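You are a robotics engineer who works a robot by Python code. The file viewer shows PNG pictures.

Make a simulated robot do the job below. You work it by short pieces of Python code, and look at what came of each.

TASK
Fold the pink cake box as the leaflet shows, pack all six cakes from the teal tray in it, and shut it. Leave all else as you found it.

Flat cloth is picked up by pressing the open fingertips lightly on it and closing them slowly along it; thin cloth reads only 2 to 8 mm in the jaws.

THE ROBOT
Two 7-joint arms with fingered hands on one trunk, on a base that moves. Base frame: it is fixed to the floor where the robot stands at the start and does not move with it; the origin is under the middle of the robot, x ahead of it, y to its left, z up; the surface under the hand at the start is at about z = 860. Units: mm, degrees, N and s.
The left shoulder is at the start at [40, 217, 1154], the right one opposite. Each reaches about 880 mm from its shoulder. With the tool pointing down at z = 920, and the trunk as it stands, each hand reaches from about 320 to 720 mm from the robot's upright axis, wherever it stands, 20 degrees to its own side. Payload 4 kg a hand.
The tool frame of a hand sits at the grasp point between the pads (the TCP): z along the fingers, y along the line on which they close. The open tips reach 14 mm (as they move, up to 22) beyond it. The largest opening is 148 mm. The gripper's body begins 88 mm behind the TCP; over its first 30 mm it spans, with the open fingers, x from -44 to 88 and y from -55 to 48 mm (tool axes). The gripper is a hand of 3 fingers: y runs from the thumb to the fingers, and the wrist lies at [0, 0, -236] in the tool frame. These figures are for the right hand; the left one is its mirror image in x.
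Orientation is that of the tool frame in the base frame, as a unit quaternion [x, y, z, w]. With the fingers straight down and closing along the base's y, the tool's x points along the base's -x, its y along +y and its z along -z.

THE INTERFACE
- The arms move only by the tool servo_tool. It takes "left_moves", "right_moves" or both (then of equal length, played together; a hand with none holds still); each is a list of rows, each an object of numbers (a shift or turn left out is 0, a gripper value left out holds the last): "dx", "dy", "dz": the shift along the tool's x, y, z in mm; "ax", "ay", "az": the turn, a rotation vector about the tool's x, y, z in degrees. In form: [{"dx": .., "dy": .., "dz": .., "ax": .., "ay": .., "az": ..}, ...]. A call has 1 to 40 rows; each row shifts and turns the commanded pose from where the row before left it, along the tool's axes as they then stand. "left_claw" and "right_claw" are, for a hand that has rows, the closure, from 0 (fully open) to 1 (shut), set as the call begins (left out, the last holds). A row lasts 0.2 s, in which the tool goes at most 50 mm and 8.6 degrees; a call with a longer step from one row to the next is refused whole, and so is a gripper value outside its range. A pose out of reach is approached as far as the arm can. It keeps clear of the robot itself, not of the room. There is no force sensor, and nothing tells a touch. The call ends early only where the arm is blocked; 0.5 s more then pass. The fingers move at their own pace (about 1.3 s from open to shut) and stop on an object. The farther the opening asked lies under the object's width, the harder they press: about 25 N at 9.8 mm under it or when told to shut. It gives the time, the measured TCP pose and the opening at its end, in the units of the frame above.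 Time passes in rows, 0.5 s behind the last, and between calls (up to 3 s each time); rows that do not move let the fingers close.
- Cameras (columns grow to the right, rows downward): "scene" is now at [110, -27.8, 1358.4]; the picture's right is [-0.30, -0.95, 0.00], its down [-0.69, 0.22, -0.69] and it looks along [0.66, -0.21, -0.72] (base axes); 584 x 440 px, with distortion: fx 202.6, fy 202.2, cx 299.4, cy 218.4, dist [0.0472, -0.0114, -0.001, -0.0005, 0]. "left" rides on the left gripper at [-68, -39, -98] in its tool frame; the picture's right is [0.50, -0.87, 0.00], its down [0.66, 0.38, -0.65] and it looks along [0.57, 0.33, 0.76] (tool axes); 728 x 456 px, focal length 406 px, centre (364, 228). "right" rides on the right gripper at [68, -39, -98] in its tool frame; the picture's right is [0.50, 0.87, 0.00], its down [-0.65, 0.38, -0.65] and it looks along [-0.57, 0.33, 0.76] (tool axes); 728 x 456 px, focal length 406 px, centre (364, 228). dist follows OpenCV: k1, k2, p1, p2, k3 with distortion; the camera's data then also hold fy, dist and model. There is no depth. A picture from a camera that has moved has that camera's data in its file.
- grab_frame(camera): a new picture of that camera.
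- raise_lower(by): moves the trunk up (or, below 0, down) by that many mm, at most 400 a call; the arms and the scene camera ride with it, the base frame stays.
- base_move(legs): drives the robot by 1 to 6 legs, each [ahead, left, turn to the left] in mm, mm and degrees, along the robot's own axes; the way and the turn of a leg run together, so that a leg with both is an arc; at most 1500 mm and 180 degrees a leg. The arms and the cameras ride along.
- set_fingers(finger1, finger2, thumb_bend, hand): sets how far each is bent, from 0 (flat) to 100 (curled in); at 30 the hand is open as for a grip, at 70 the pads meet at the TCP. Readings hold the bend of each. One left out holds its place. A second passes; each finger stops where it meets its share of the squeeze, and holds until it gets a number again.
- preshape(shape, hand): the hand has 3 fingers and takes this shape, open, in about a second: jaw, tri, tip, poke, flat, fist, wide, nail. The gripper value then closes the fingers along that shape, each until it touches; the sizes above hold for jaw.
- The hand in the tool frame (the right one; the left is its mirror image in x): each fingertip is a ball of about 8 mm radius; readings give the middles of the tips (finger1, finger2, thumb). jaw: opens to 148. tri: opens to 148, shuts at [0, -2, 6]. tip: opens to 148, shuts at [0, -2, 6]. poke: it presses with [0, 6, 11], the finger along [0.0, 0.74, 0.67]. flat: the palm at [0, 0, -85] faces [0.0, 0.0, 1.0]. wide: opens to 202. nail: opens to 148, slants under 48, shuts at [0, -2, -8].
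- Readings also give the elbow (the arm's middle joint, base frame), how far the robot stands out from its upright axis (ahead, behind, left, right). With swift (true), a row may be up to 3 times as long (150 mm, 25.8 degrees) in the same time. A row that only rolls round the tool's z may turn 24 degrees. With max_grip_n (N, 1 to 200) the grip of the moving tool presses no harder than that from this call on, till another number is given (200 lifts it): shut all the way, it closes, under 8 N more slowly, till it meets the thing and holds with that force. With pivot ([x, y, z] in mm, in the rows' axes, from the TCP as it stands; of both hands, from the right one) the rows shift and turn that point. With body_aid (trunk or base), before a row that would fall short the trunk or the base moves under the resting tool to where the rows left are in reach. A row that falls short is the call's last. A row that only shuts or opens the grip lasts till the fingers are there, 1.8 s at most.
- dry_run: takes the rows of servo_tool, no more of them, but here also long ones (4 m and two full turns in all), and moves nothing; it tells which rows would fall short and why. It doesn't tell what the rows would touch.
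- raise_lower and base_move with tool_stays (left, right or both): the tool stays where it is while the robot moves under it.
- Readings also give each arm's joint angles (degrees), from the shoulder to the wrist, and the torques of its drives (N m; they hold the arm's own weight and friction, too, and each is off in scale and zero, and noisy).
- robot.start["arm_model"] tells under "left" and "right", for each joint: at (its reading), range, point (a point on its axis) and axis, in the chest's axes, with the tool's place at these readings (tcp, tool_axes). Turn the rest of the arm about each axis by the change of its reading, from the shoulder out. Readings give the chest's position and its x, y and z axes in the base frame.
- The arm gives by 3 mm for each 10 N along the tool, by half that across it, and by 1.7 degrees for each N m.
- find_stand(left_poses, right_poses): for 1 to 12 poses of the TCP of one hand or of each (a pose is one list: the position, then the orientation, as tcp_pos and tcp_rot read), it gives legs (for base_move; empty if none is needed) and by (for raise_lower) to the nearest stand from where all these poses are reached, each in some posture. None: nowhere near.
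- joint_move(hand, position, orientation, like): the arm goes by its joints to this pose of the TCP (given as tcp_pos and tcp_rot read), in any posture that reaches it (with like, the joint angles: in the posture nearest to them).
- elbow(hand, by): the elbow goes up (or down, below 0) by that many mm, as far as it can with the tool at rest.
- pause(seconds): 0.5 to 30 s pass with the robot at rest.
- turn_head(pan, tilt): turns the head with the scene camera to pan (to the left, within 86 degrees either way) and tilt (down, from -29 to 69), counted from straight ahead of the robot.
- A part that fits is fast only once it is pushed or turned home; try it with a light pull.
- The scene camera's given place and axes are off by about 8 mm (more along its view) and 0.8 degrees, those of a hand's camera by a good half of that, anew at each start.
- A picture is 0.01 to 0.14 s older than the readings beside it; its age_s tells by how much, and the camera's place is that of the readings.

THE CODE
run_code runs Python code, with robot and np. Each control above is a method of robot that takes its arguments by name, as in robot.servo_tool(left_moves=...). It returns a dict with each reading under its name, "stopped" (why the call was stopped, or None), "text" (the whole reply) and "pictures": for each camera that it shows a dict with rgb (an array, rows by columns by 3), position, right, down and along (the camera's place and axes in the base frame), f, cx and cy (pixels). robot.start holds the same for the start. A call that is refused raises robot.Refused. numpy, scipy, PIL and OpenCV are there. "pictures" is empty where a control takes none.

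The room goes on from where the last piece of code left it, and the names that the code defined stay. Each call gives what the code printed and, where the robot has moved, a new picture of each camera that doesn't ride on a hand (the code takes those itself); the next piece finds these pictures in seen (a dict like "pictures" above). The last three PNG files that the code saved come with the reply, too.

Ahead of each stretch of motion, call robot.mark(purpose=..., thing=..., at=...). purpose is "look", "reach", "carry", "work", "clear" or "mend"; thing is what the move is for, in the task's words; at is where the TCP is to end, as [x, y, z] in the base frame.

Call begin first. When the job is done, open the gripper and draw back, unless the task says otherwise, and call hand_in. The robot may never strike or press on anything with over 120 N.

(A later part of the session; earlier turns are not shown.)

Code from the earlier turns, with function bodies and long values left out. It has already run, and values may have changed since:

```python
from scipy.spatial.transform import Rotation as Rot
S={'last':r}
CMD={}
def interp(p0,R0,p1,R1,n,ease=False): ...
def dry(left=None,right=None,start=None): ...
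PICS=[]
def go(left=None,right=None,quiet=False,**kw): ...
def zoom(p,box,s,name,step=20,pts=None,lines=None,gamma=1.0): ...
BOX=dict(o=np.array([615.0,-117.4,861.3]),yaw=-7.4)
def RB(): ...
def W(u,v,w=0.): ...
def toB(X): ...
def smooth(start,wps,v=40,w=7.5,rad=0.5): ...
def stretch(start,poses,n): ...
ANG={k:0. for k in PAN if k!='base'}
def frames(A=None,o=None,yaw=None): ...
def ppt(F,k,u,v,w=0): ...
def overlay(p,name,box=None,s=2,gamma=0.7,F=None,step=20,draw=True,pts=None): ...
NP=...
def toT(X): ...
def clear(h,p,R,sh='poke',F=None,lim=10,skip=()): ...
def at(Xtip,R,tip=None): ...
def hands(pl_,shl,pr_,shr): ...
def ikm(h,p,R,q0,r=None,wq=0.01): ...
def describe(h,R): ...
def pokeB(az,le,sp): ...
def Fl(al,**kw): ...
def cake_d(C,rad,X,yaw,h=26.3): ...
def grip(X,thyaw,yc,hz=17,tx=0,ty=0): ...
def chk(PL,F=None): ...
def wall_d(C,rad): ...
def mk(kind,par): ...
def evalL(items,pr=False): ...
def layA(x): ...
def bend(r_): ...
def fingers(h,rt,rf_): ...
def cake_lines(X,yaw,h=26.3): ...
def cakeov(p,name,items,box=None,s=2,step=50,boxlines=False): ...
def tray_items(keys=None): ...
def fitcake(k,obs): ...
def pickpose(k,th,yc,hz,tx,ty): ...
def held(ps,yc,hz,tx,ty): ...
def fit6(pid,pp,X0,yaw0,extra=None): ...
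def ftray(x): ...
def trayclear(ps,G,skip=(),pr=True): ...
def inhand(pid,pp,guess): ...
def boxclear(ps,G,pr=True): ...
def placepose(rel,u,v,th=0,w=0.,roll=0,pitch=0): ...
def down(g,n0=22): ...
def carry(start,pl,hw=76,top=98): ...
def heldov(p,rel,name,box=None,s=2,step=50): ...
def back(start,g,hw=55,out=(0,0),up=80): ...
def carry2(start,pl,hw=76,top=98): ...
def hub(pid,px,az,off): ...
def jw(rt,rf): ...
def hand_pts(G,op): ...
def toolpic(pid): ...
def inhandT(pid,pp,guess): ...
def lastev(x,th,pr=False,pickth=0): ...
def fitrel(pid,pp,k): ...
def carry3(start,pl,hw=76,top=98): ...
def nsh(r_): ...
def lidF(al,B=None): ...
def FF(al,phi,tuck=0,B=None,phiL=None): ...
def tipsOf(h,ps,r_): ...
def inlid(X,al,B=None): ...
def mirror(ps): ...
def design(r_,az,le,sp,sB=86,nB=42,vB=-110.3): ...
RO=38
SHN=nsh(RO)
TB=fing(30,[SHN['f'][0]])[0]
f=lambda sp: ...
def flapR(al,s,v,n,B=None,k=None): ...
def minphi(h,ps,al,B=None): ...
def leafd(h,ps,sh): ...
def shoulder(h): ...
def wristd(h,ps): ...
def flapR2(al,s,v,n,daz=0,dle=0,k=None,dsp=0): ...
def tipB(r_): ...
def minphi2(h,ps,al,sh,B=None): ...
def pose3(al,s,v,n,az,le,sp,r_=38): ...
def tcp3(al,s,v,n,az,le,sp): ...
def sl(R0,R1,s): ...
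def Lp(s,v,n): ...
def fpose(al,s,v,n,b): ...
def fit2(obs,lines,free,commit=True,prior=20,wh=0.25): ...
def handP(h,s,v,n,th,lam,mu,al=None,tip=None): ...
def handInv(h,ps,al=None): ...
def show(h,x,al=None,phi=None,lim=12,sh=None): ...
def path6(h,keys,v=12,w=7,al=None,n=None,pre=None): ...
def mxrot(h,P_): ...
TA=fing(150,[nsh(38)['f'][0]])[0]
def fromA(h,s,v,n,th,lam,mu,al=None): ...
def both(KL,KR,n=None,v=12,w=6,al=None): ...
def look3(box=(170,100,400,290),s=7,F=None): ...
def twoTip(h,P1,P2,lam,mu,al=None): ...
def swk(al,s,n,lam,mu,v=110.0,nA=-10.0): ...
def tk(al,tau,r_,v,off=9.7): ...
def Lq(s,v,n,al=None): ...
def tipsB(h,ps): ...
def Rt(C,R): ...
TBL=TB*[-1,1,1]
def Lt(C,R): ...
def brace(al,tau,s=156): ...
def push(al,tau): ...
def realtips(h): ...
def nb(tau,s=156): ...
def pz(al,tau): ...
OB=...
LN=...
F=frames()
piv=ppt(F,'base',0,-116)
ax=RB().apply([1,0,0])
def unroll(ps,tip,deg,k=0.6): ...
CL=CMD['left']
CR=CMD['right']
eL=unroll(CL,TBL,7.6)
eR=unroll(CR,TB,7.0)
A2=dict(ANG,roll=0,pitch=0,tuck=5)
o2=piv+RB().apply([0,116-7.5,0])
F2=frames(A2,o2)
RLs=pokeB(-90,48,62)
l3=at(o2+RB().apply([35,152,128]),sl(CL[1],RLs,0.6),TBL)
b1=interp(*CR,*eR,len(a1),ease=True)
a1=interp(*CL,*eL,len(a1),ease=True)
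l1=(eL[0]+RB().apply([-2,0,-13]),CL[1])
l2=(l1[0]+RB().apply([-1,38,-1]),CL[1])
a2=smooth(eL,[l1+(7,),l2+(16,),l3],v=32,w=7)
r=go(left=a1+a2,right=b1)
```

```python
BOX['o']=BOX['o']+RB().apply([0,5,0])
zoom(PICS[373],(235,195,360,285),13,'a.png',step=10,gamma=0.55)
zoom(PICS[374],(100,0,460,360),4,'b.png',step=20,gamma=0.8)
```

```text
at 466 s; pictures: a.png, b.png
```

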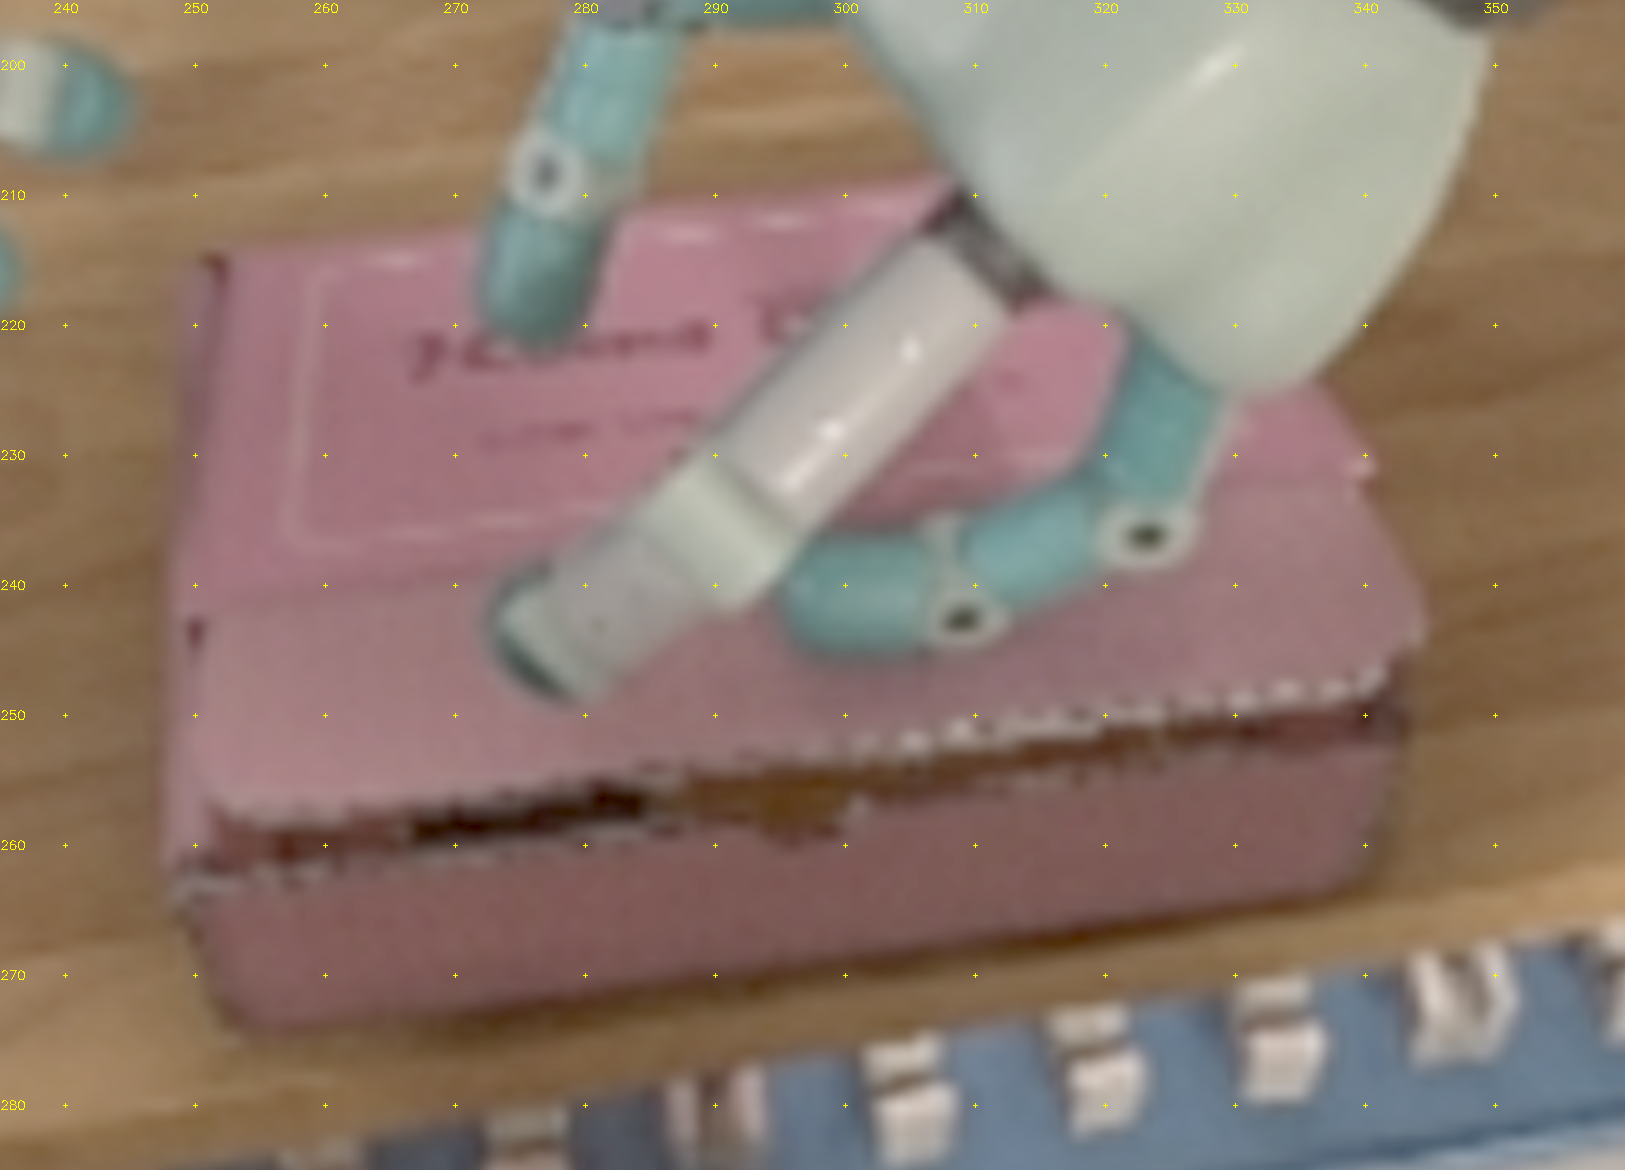

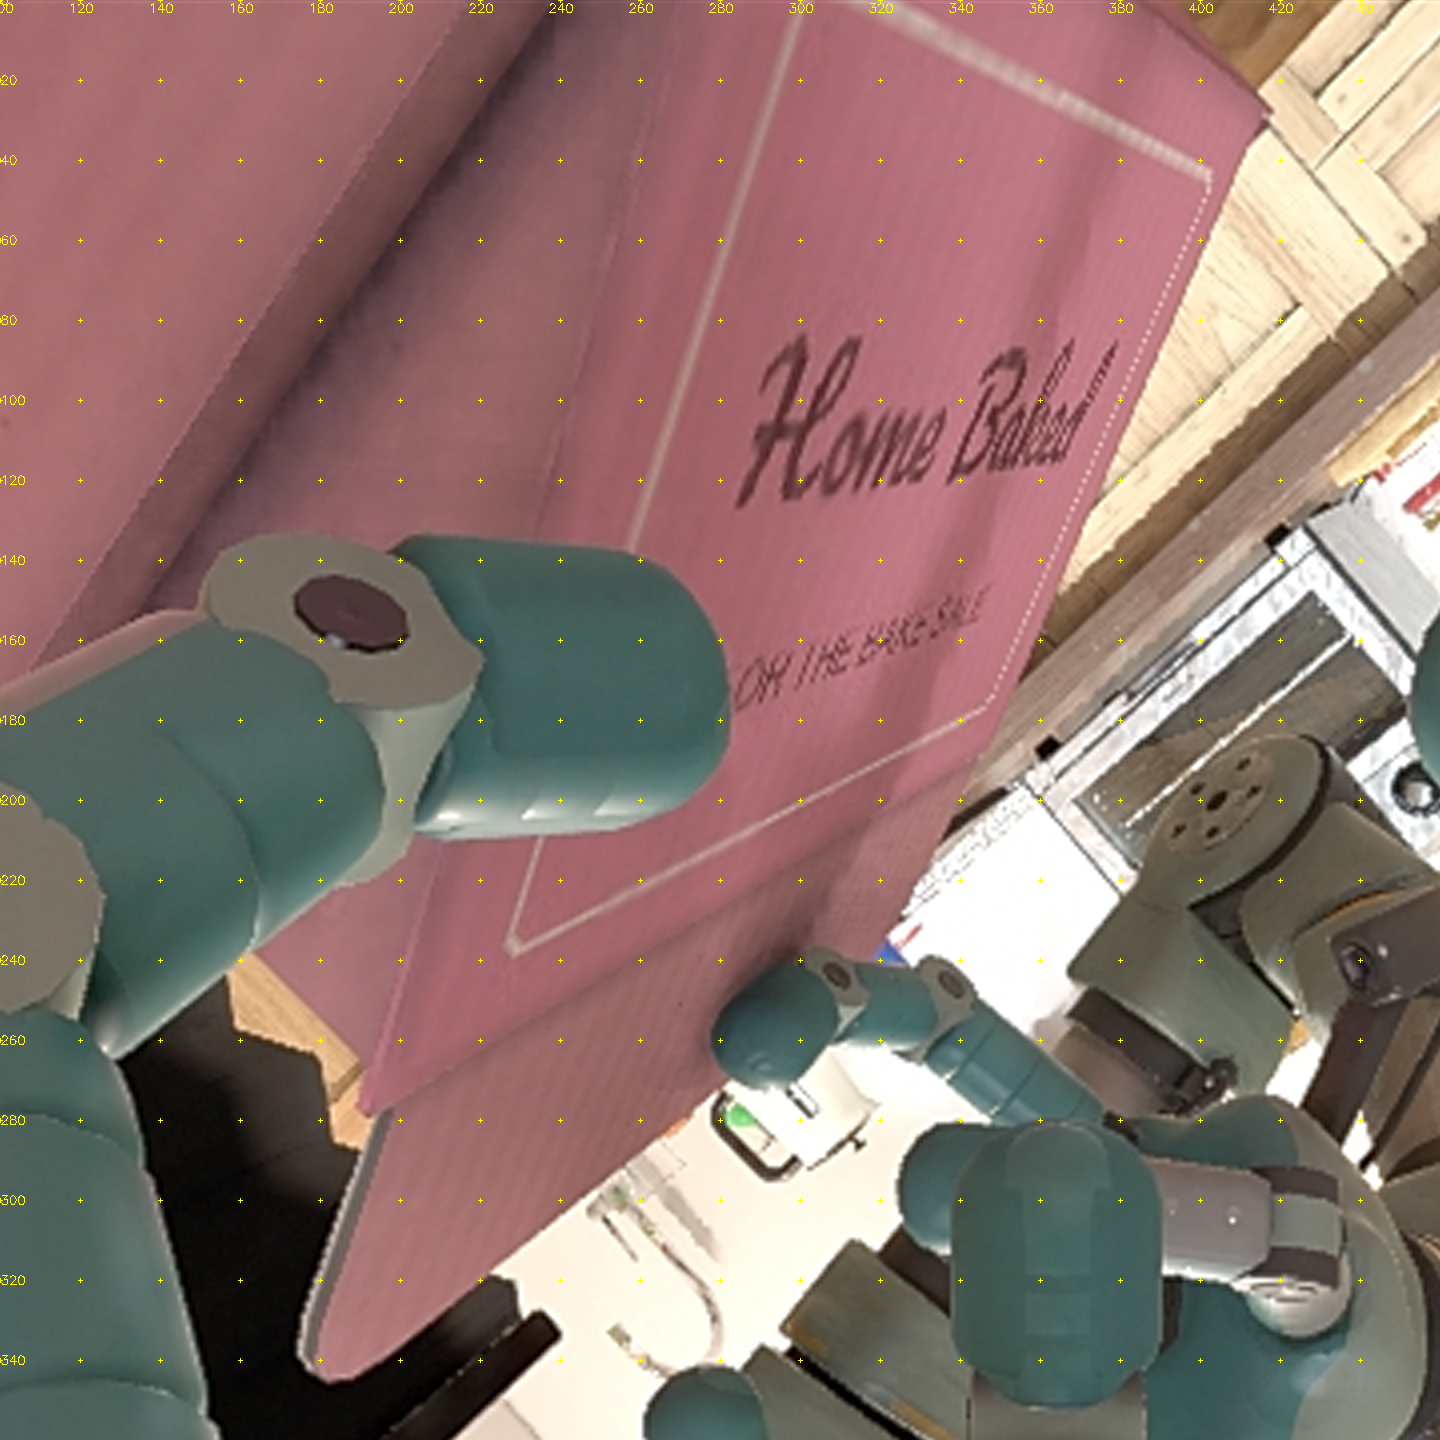

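```python
ANG['fL']=88; ANG['fR']=88
OB={373:{'FL':(253,274.8),'FR':(339.8,263.5),'FWl':(249,263.8),'FWr':(343,251.8),'nL':(292.3,258),'nR':(301,257),('lid',294,-107,-1.7):(340.8,231.2),('lid',145,107,-1.7):(252.8,214)},
 374:{('lid',294,107,-0.8):(191,278),('lid',293,-107,-1.7):(346,188),('B',144.5,-114.7,-1.7):(418,29)},375:{('lid',294,107,-1.7):(284,73)}}
LN=[(373,'tuck',(355,-80,-0.8),(355,80,-0.8),[(258,258),(335,248)]),(373,'lid',(145,-80,-1.7),(145,80,-1.7),[(260,213),(305,208.6)]),(374,'lid',(150,107,-1.7),(280,107,-1.7),[(268,0),(234,130)]),(374,'tuck',(295,102,-1.7),(335,102,-1.7),[(198,279),(181,330)]),(374,'tuck',(355,-30,-1.7),(355,80,-1.7),[(200,336),(270,281)]),
 (374,'oL',(-70,186,-1.7),(70,186,-1.7),[(215,0),(115,155)]),
 (375,'tuck',(355,-30,-1.7),(355,80,-1.7),[(370,194),(600,238)]),(375,'tuck',(295,102,-1.7),(335,102,-1.7),[(291,76),(322,150)]),(375,'lid',(150,107,-1.7),(280,107,-1.7),[(258,0)])]
fit2(OB,LN,['x','y','yaw','lid','B','tuck'])
AL=ANG['lid']+ANG['B']-90; F=frames()
print({k:toT(ppt(F,*NP[k])).round(1).tolist() for k in ('FL','FR','BL','BR')},lidF(AL)[0],toB(ppt(F,'F',-144,50,0)))
for h in CMD: print(h,[((x-F['tuck'][1])@F['tuck'][0]).round(1).tolist() for x in realtips(h)],[toB(x).round(1).tolist() for x in realtips(h)],tipsB(h,CMD[h]),describe(h,CMD[h][1]))
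overlay(PICS[373],'a.png',(235,195,360,285),13); overlay(PICS[374],'b.png',None,2)
```

```text
res [0.3, 0.6, -1.9, 0.4, -0.1, -0.1, -1.1, -0.1, -0.1, 0.0, -0.1, -0.1, -0.8, -0.4, -0.3, 0.5, -0.3, 0.7, 0.2, 0.2, -0.1, 0.1, 0.4, 0.0, -0.4, -0.2, 0.8, 0.5, 1.2, 0.3, -0.1, -0.1, 0.3, 0.2, -1.7, -1.2, 0.1, -0.8, 0.4, 0.2, -0.1]
[483.4 -91.3 861.8] -8.78 {'B': 88.3, 'lid': 69.6, 'tuck': 1.8} alpha 67.9 T [-134.7    9.5    0. ]
{'FL': [-209.7, 126.8, 0.0], 'FR': [-215.7, -103.7, 0.0], 'BL': [-53.8, 122.7, 0.0], 'BR': [-59.7, -107.8, 0.0]} [77.6509333   0.         68.08127057] [-81.63160911  50.          67.36758059]
left [[208.3, 146.9, -34.7], [243.8, 116.4, -79.0], [180.2, 126.9, -90.1]] [[31.8, 146.9, 126.7], [13.9, 116.4, 180.6], [77.4, 126.9, 168.9]] {'th': [79, 125, 171], 'f1': [34, 145, 128], 'f2': [15, 114, 183]} (-86, 61, 72)
right [[326.3, -4.2, -13.1], [366.9, 37.8, -43.1], [304.5, 35.6, -60.4]] [[-86.3, -4.2, 147.4], [-114.0, 37.8, 189.6], [-49.5, 35.6, 184.1]] {'th': [-49, 38, 184], 'f1': [-86, -3, 147], 'f2': [-115, 39, 189]} (94, 44, -67)
at 466 s; pictures: a.png, b.png
```

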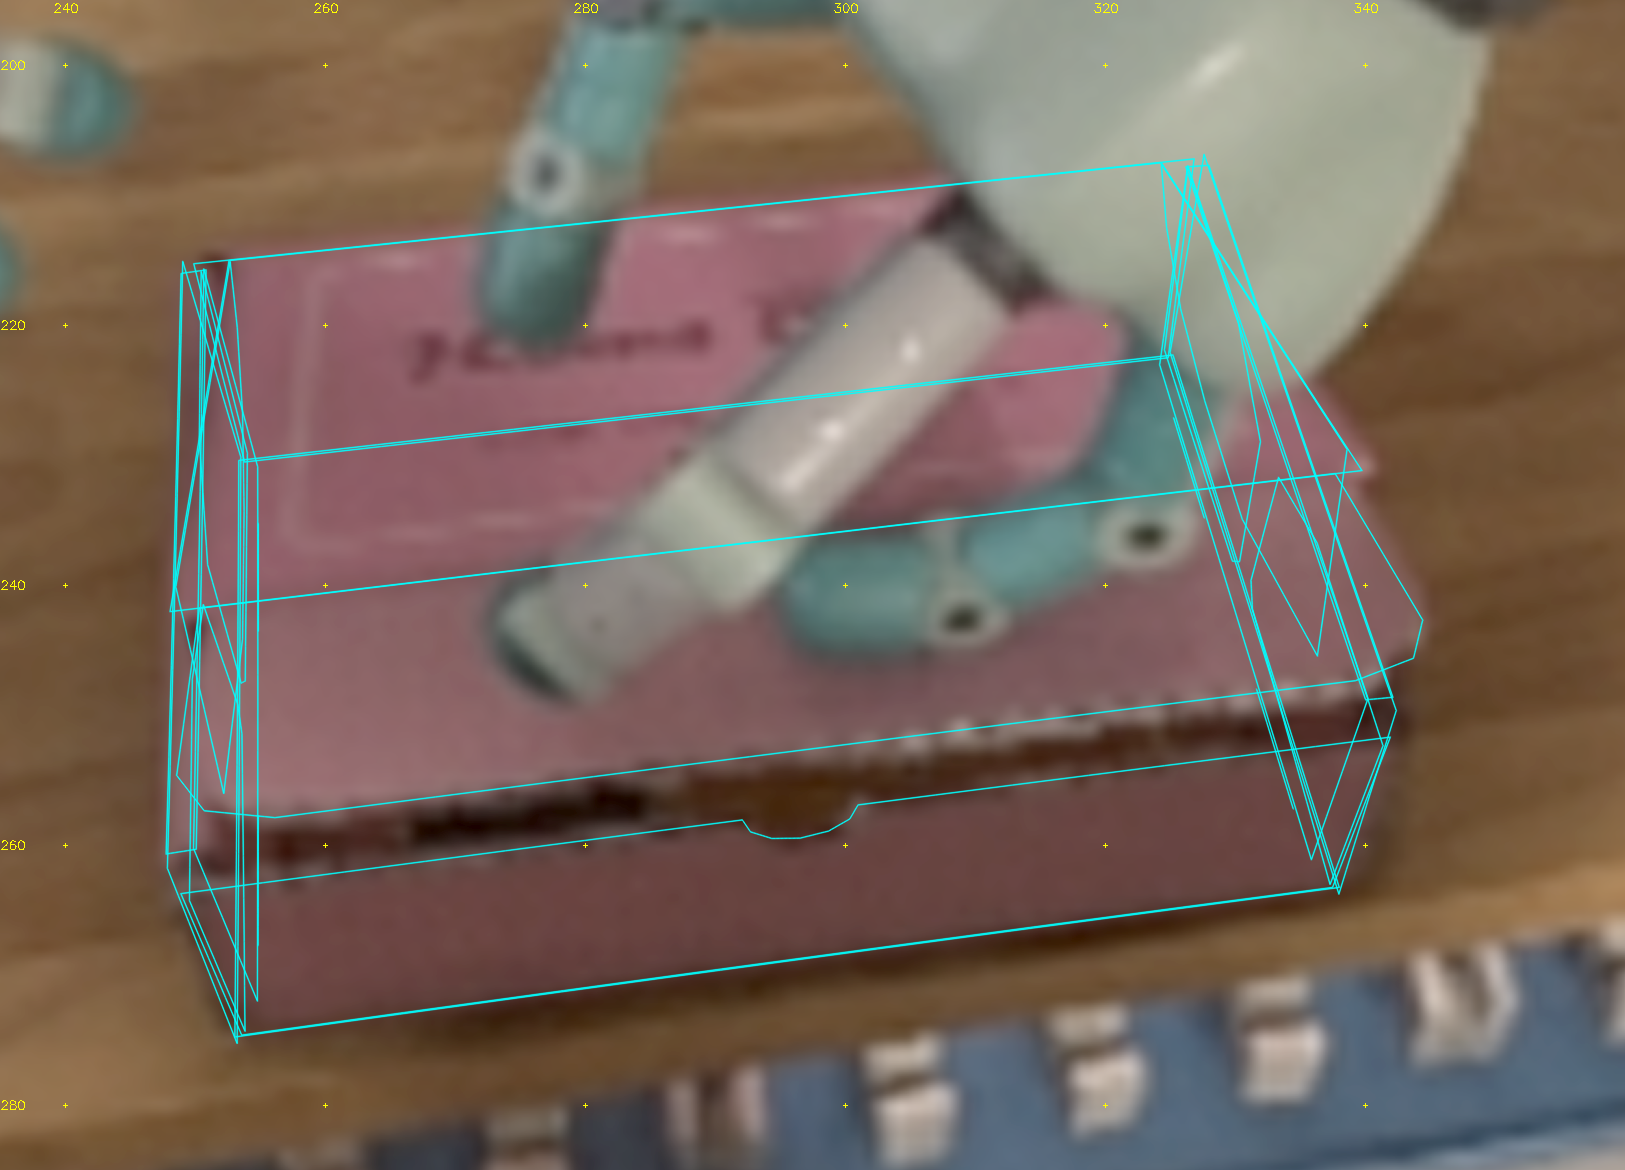

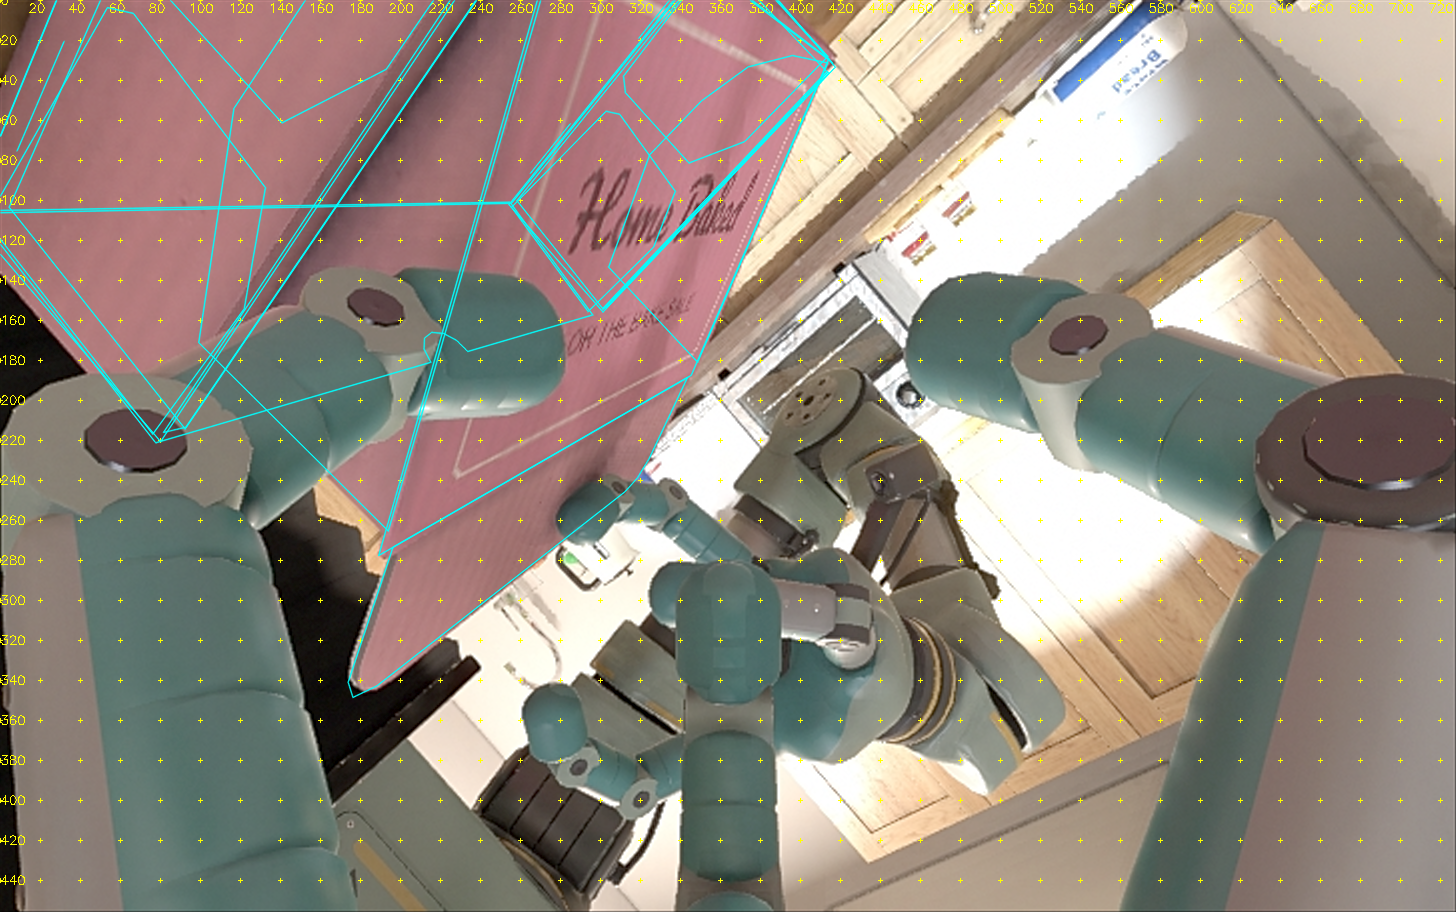

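```python
PW=np.array([-83.3,0,67.4])
def tau_wall(al):
    H=lidF(al)[0]; a=np.radians(al); K=H+148.5*np.array([-np.sin(a),0,np.cos(a)]); d=PW-K
    return np.degrees(np.arctan2(-d[0],d[2]))-al,np.linalg.norm(d)
for al in (90.2,89.5,89,88,87,86,84,82,80,77,74,71,68,65): print(al,np.round(tau_wall(al),1),end='; ')
print()
def stopL(al,v=-6,w=52,u=88.0,az=-92,lean=56,gap=0):
    """left f1 behind the back wall, f2 on the lid at angle al"""
    from scipy.optimize import brentq
    f=lambda sp: inlid(tipsOf('left',Lt((u,v,w),pokeB(az,lean,sp)),RO)['f2'],al)[2]+10.0+gap
    sp=brentq(f,0,75); return Lt((u,v,w),pokeB(az,lean,sp))
for al in (60,68,76,85):
    ps=stopL(al); print(al,describe('left',ps[1]),tipsB('left',ps),inlid(tipsOf('left',ps,RO)['f2'],al).round(),clear('left',*ps,SHN,F=FF(al,88,0),lim=12),ikm('left',*ps,S['last']['left_joint angles'])[0].round())
```

```text
90.2 [ 0.5 12.5]; 89.5 [ 9.5 12.6]; 89 [15.7 12.9]; 88 [27.1 13.8]; 87 [36.7 15.2]; 86 [44.8 16.9]; 84 [56.7 20.9]; 82 [64.9 25.5]; 80 [70.9 30.3]; 77 [77.5 37.8]; 74 [82.4 45.4]; 71 [86.3 53.2]; 68 [89.6 60.9]; 65 [92.4 68.7]; 
60 (-92, 56, 54) {'th': [114, -40, 102], 'f1': [88, -6, 52], 'f2': [49, -35, 96]} [ 39. -35. -10.] {'B:f10': 0.6, 'B:f11': 3.2, 'B:f12': 3.0, 'lid:f10': 9.8, 'lid:f11': 7.1, 'lid:f12': 3.1, 'lid:f20': 0.0, 'lid:f21': 4.8} [ 71.  22. -73.  84. -89.  62.  -7.]
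68 (-92, 56, 48) {'th': [107, -42, 104], 'f1': [88, -6, 52], 'f2': [43, -32, 93]} [ 41. -32. -10.] {'B:f10': 0.6, 'B:f11': 5.0, 'B:f12': 4.9, 'lid:f10': 9.8, 'lid:f11': 9.1, 'lid:f12': 5.0, 'lid:f20': 0.1, 'lid:f21': 6.1} [ 71.  22. -73.  86. -89.  62. -12.]
76 (-92, 56, 42) {'th': [100, -42, 105], 'f1': [88, -6, 52], 'f2': [38, -29, 88]} [ 43. -29. -10.] {'B:f10': 0.6, 'B:f11': 6.9, 'B:f12': 6.9, 'lid:f10': 9.9, 'lid:f11': 11.2, 'lid:f12': 7.1, 'lid:f20': 0.1, 'lid:f21': 7.1} [ 71.  23. -73.  87. -90.  61. -18.]
85 (-92, 56, 33) {'th': [91, -43, 106], 'f1': [88, -6, 52], 'f2': [32, -24, 82]} [ 46. -24. -10.] {'B:f10': 0.6, 'B:f11': 9.1, 'B:f12': 9.3, 'lid:f10': 9.9, 'lid:f12': 9.6, 'lid:f20': 0.2, 'lid:f21': 8.0} [ 71.  23. -73.  88. -90.  61. -25.]
at 466 s; pictures: none, as the robot has not moved
```

```python
TAL=TA*[-1,1,1]; RLs=pokeB(-92,56,35)
def onlid(al,gap=0,s=46,v=-28,R=None): return at(W(*Lq(s,v,-10-gap,al)),R or RLs,TAL)
CL=CMD['left']; CR=CMD['right']
wL=[Lt((98,75,112),sl(CL[1],RLs,0.6)),onlid(AL,gap=24,s=42,v=-18),onlid(AL,gap=3)+(12,)]
a1=smooth(CL,wL,v=32,w=7); a2=[onlid(x) for x in (AL,AL+3,AL+8,AL+13,84)]
Fn=frames()
for ps in a1: print(tipsB('left',ps),clear('left',*ps,SHN,F=Fn,lim=10),hands(ps,SHN,CR,SHN))
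RF=pokeB(90,48,-58); VP=-4
b2=[CR,CR,Rt(tk(AL+3,0,41,VP,off=20),sl(CR[1],RF,0.35)),Rt(tk(AL+9,0,50,VP,off=22),sl(CR[1],RF,0.7)),Rt(tk(82,0,53,VP,off=19),RF)]
for p,q,al in zip(a2,b2,(AL,AL+3,AL+8,AL+13,84)): print(tipsB('left',p),tipsB('right',q)['f1'],clear('left',*p,SHN,F=FF(al,88,0),lim=5),clear('right',*q,SHN,F=FF(al,88,0),lim=25),hands(p,SHN,q,SHN))
def fold(al,tau,r_,off=11.5,R=None): return Rt(tk(al,tau,r_,VP,off=off),R or RF)
for al,r_ in [(90.2,53),(89,50),(88,48),(87,46.5),(86,45),(84,43),(80,40),(74,38),(68,37)]:
    t=tau_wall(al)[0]; q=fold(al,t,r_); print(al,round(t),tipsB('right',q),clear('right',*q,SHN,F=FF(al,88,t),lim=12),hands(a2[-1],SHN,q,SHN),ikm('right',*q,S['last']['right_joint angles'])[0].round())
```

```text
{'th': [85, 113, 170], 'f1': [43, 136, 125], 'f2': [21, 105, 179]} {} (71.5, 'f20', 'th0')
{'th': [97, 90, 169], 'f1': [61, 116, 121], 'f2': [32, 86, 171]} {} (62.8, 'f20', 'th0')
{'th': [109, 66, 167], 'f1': [79, 96, 116], 'f2': [43, 67, 163]} {} (60.8, 'f20', 'th0')
{'th': [118, 42, 164], 'f1': [96, 74, 111], 'f2': [53, 48, 154]} {} (62.4, 'f21', 'th0')
{'th': [117, 11, 155], 'f1': [101, 46, 101], 'f2': [54, 22, 139]} {} (56.8, 'f21', 'th0')
{'th': [113, -20, 144], 'f1': [105, 16, 90], 'f2': [52, -4, 123]} {} (59.9, 'f21', 'th0')
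{'th': [108, -38, 134], 'f1': [103, -1, 80], 'f2': [49, -20, 111]} {} (65.8, 'f22', 'th0')
{'th': [102, -43, 125], 'f1': [97, -6, 71], 'f2': [43, -25, 102]} {'B:f10': 9.8, 'lid:f10': 10.0, 'lid:f20': 8.3} (67.1, 'f22', 'th0')
{'th': [99, -46, 120], 'f1': [95, -9, 66], 'f2': [40, -28, 97]} {'B:f10': 6.7, 'lid:f10': 7.1, 'lid:f20': 3.1, 'lid:f21': 5.8} (67.3, 'palm', 'th0')
{'th': [98, -46, 118], 'f1': [93, -9, 63], 'f2': [39, -28, 95]} [-86, -3, 147] {'lid:f20': 0.1, 'lid:f21': 2.8} {'tuck:f10': 1.2, 'tuck:f11': 1.2, 'tuck:f12': 17.0} (67.7, 'palm', 'th0')
{'th': [97, -46, 116], 'f1': [92, -9, 61], 'f2': [37, -28, 93]} [-86, -3, 147] {'B:f10': 4.4, 'lid:f20': 0.1, 'lid:f21': 3.8} {'tuck:f10': 10.7, 'tuck:f11': 10.7} (67.7, 'palm', 'th0')
{'th': [95, -46, 112], 'f1': [90, -9, 58], 'f2': [35, -28, 89]} [-95, -4, 149] {'B:f10': 2.5, 'lid:f20': 0.1} {} (80.2, 'palm', 'th0')
{'th': [93, -46, 108], 'f1': [88, -9, 54], 'f2': [34, -28, 85]} [-111, -4, 134] {'B:f10': 1.0, 'lid:f20': 0.1} {'tuck:f10': 24.0, 'tuck:f11': 24.0} (89.4, 'f22', 'th0')
{'th': [92, -46, 106], 'f1': [88, -9, 52], 'f2': [33, -28, 83]} [-119, -4, 115] {'B:f10': 0.2, 'lid:f20': 0.2} {'tuck:f10': 13.7, 'tuck:f11': 13.7} (88.9, 'f22', 'th0')
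90.2 1 {'th': [-93, 35, 122], 'f1': [-124, -4, 78], 'f2': [-159, 33, 120]} {'tuck:f10': -0.8, 'tuck:f11': -0.8} (76.2, 'f21', 'th1') [  59.   48.  -57.  142. -116.   74.   36.]
89 16 {'th': [-91, 35, 112], 'f1': [-122, -4, 69], 'f2': [-157, 33, 111]} {'tuck:f10': -0.7, 'tuck:f11': -0.7} (71.0, 'f21', 'th1') [  58.   48.  -58.  141. -117.   73.   35.]
88 27 {'th': [-88, 35, 107], 'f1': [-119, -4, 63], 'f2': [-154, 33, 105]} {'tuck:f10': -0.5, 'tuck:f11': -0.5} (66.2, 'f21', 'th1') [  57.   48.  -59.  141. -117.   73.   34.]
87 37 {'th': [-85, 35, 103], 'f1': [-116, -4, 60], 'f2': [-151, 33, 101]} {'tuck:f10': -0.2, 'tuck:f11': -0.2, 'tuck:f12': 11.6} (61.7, 'f21', 'th1') [  57.   48.  -59.  140. -117.   72.   33.]
86 45 {'th': [-81, 35, 101], 'f1': [-112, -4, 58], 'f2': [-147, 33, 99]} {'tuck:f10': 0.0, 'tuck:f11': 0.0, 'tuck:f12': 10.6} (57.7, 'f21', 'th1') [  57.   48.  -59.  139. -116.   72.   32.]
84 57 {'th': [-75, 35, 101], 'f1': [-106, -4, 58], 'f2': [-141, 33, 99]} {'lid:th0': 8.6, 'tuck:th0': 8.6, 'tuck:f10': 0.4, 'tuck:f11': 0.4, 'tuck:f12': 9.0} (52.1, 'f21', 'th1') [  57.   48.  -59.  138. -116.   72.   31.]
80 71 {'th': [-67, 35, 108], 'f1': [-98, -4, 64], 'f2': [-133, 33, 106]} {'F:f10': 6.1, 'F:f11': 5.2, 'F:f12': 7.6, 'lid:th0': 4.1, 'tuck:th0': 4.4, 'tuck:f10': 0.8, 'tuck:f11': 0.8, 'tuck:f12': 7.1} (47.1, 'f21', 'th1') [  58.   48.  -59.  136. -114.   73.   30.]
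74 82 {'th': [-60, 35, 122], 'f1': [-91, -4, 79], 'f2': [-126, 33, 120]} {'F:f10': 2.5, 'F:f11': 2.5, 'lid:th0': 4.0, 'tuck:th0': 4.4, 'tuck:f10': 1.0, 'tuck:f11': 1.0, 'tuck:f12': 6.0} (47.0, 'f22', 'th0') [  60.   47.  -58.  135. -112.   74.   29.]
68 90 {'th': [-54, 35, 137], 'f1': [-85, -4, 94], 'f2': [-120, 33, 135]} {'lid:th0': 4.8, 'tuck:th0': 5.2, 'tuck:f10': 1.1, 'tuck:f11': 1.1, 'tuck:f12': 5.8} (48.7, 'f22', 'th0') [  62.   47.  -57.  134. -110.   75.   29.]
at 466 s; pictures: none, as the robot has not moved
```

```python
for o in [(96,52,-66),(98,50,-70),(95,55,-66),(100,52,-72)]:
    RF=pokeB(*o); print(o)
    for al,r_ in [(90.2,53),(87,46.5),(84,43),(80,40),(74,38),(68,37)]:
        t=tau_wall(al)[0]; q=fold(al,t,r_); print('  ',al,round(t),clear('right',*q,SHN,F=FF(al,88,t),lim=9),wristd('right',q),ikm('right',*q,S['last']['right_joint angles'])[0].round()[3])
```

```text
(96, 52, -66)
   90.2 1 {'tuck:f10': -2.3, 'tuck:f11': -2.3} 302 137.0
   87 37 {'tuck:f10': -1.5, 'tuck:f11': -1.5, 'tuck:f12': 7.6} 313 135.0
   84 57 {'lid:th0': 6.4, 'tuck:th0': 6.5, 'tuck:f10': -0.6, 'tuck:f11': -0.6, 'tuck:f12': 5.3} 323 133.0
   80 71 {'F:f10': 6.2, 'F:f11': 3.6, 'F:f12': 4.1, 'lid:th0': 3.5, 'tuck:th0': 4.1, 'tuck:f10': 0.1, 'tuck:f11': 0.1, 'tuck:f12': 3.7} 330 131.0
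   74 82 {'F:f10': 1.5, 'F:f11': 1.5, 'lid:th0': 4.0, 'tuck:th0': 5.3, 'tuck:f10': 0.4, 'tuck:f11': 0.4, 'tuck:f12': 2.8} 335 130.0
   68 90 {'lid:th0': 5.2, 'tuck:th0': 6.3, 'tuck:f10': 0.5, 'tuck:f11': 0.5, 'tuck:f12': 2.6} 340 129.0
(98, 50, -70)
   90.2 1 {'tuck:f10': -1.4, 'tuck:f11': -1.4} 309 136.0
   87 37 {'tuck:f10': -0.5, 'tuck:f11': -0.5} 320 133.0
   84 57 {'lid:th0': 2.9, 'tuck:th0': 3.1, 'tuck:f10': 0.3, 'tuck:f11': 0.3, 'tuck:f12': 6.5} 330 131.0
   80 71 {'F:f10': 6.5, 'F:f11': 4.2, 'F:f12': 5.0, 'lid:th0': 0.6, 'tuck:th0': 2.4, 'tuck:f10': 0.8, 'tuck:f11': 0.8, 'tuck:f12': 4.6} 337 130.0
   74 82 {'F:f10': 2.4, 'F:f11': 2.4, 'lid:th0': 1.4, 'tuck:th0': 4.6, 'tuck:f10': 1.1, 'tuck:f11': 1.1, 'tuck:f12': 3.5} 342 129.0
   68 90 {'lid:th0': 3.0, 'lid:f12': 8.9, 'tuck:th0': 5.7, 'tuck:f10': 1.2, 'tuck:f11': 1.2, 'tuck:f12': 3.3} 347 128.0
(95, 55, -66)
   90.2 1 {'tuck:f10': -3.5, 'tuck:f11': -3.5, 'tuck:f12': 7.5} 302 137.0
   87 37 {'tuck:f10': -2.2, 'tuck:f11': -2.2, 'tuck:f12': 5.8} 313 135.0
   84 57 {'lid:th0': 7.9, 'tuck:th0': 8.1, 'tuck:f10': -1.0, 'tuck:f11': -1.0, 'tuck:f12': 4.2} 323 133.0
   80 71 {'F:f10': 6.5, 'F:f11': 3.8, 'F:f12': 3.8, 'lid:th0': 5.3, 'tuck:th0': 6.0, 'tuck:f10': -0.1, 'tuck:f11': -0.1, 'tuck:f12': 3.1} 329 131.0
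   74 82 {'F:f10': 1.0, 'F:f11': 1.0, 'lid:th0': 5.8, 'tuck:th0': 7.1, 'tuck:f10': 0.3, 'tuck:f11': 0.3, 'tuck:f12': 2.5} 334 130.0
   68 90 {'lid:th0': 7.0, 'tuck:th0': 8.1, 'tuck:f10': 0.4, 'tuck:f11': 0.4, 'tuck:f12': 2.3} 339 129.0
(100, 52, -72)
   90.2 1 {'tuck:f10': -2.1, 'tuck:f11': -2.1} 317 134.0
   87 37 {'tuck:f10': -1.2, 'tuck:f11': -1.2, 'tuck:f12': 7.3} 328 132.0
   84 57 {'lid:th0': 2.9, 'lid:cam': 8.5, 'tuck:th0': 3.1, 'tuck:f10': -0.3, 'tuck:f11': -0.3, 'tuck:f12': 4.6} 338 130.0
   80 71 {'F:f10': 6.4, 'F:f11': 3.0, 'F:f12': 3.3, 'lid:th0': 0.7, 'tuck:th0': 2.8, 'tuck:f10': 0.4, 'tuck:f11': 0.4, 'tuck:f12': 2.9} 345 128.0
   74 82 {'F:f10': 1.8, 'F:f11': 1.8, 'lid:th0': 1.5, 'lid:f12': 7.7, 'tuck:th0': 5.2, 'tuck:f10': 0.7, 'tuck:f11': 0.7, 'tuck:f12': 1.9} 350 127.0
   68 90 {'lid:th0': 3.2, 'lid:f12': 6.7, 'tuck:th0': 6.3, 'tuck:f10': 0.8, 'tuck:f11': 0.8, 'tuck:f12': 1.7} 355 126.0
at 466 s; pictures: none, as the robot has not moved
```

```python
RF=pokeB(94,48,-61); RG=pokeB(87,48,-61)
for al,r_ in [(90.2,53),(87,46.5),(84,43),(80,40),(74,38),(68,37)]:
    t=tau_wall(al)[0]; q=fold(al,t,r_,R=sl(RF,RG,np.clip((86-al)/12,0,1))); c=clear('right',*q,SHN,F=FF(al,88,t),lim=45); print('  ',al,round(t),{k:v for k,v in c.items() if v<7 or 'cam' in k},wristd('right',q))
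b2=[CR,CR,Rt(tk(AL+2,0,41,VP,off=16),sl(CR[1],RF,0.35)),Rt(tk(AL+8,0,50,VP,off=19),sl(CR[1],RF,0.7)),Rt(tk(81,0,53,VP,off=18),RF),Rt(tk(85,0,53,VP,off=17),RF)]
a=a1+a2+[a2[-1]]; b=[CR]*len(a1)+b2
rr=dry(left=a,right=b+[fold(90.2,0,53),fold(88,27,48),fold(84,57,43)])
if 'every row' in rr['text']:
    robot.mark(purpose='reach',thing="lid of the pink cake box",at=a1[-1][0].round().tolist())
    R_before=S['last']
    r=go(left=a,right=b); print(r['left_fingertips'],r['right_fingertips'])
    look3(box=(210,170,400,300),s=9,F=FF(84,88,0))
```

```text
90.2 1 {'tuck:f10': -0.8, 'tuck:f11': -0.8} 292
   87 37 {'lid:cam': 32.4, 'tuck:f10': -0.6, 'tuck:f11': -0.6, 'tuck:cam': 43.3, 'fR:cam': 37.3, 'sR:cam': 42.3, 'iR:cam': 42.5} 302
   84 57 {'lid:cam': 25.3, 'tuck:f10': 0.2, 'tuck:f11': 0.2, 'tuck:cam': 41.2, 'fR:cam': 30.1, 'oR:cam': 43.2, 'sR:cam': 39.8, 'iR:cam': 40.0} 309
   80 71 {'F:f10': 6.5, 'F:f11': 6.0, 'lid:th0': 3.2, 'lid:cam': 25.3, 'tuck:th0': 3.6, 'tuck:f10': 1.4, 'tuck:f11': 1.4, 'tuck:cam': 41.6, 'fR:cam': 28.8, 'sR:cam': 45.0} 310
   74 82 {'F:f10': 4.0, 'F:f11': 4.0, 'lid:th0': 4.1, 'lid:cam': 28.1, 'tuck:th0': 5.8, 'tuck:f10': 2.6, 'tuck:f11': 2.9, 'tuck:cam': 39.8, 'fR:cam': 30.1} 306
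   68 90 {'lid:th0': 5.4, 'lid:cam': 32.2, 'tuck:th0': 6.8, 'tuck:f10': 2.6, 'tuck:f11': 3.0, 'tuck:cam': 40.9, 'fR:cam': 34.1} 312
every row is in reach
left fingertips at the last pose, as now bent (base frame): [[568.0, -112.0, 913.0], [512.0, -122.0, 944.0], [568.0, -149.0, 967.0]]
right fingertips at the last pose, as now bent (base frame): [[378.0, -80.0, 920.0], [349.0, -39.0, 963.0], [414.0, -45.0, 962.0]]
left [ 548.6 -130.   941.4] err [-0.5 -0.4 -0.2] [ 0.3  0.  -0.1] w 59.7 bend [56.0, 55.0, 45.0] q [70, 23, -72, 89, -92, 62, -22]
right [366.  -51.2 991.6] err [ 0.6 -0.2 -0.7] [-0.3  0.1 -0.3] w 60.0 bend [55.0, 55.0, 46.0] q [63, 46, -55, 140, -110, 77, 34]
[[-32.0, 19.4, -1.1], [32.5, 19.1, -1.1], [-0.2, -37.6, -1.2]] [[32.8, 20.3, -1.3], [-33.1, 18.7, -0.8], [-0.2, -37.1, -1.7]]
pic scene 376
pic left 377
pic right 378
at 470 s; pictures: scene, a.png, b.png, c.png
```

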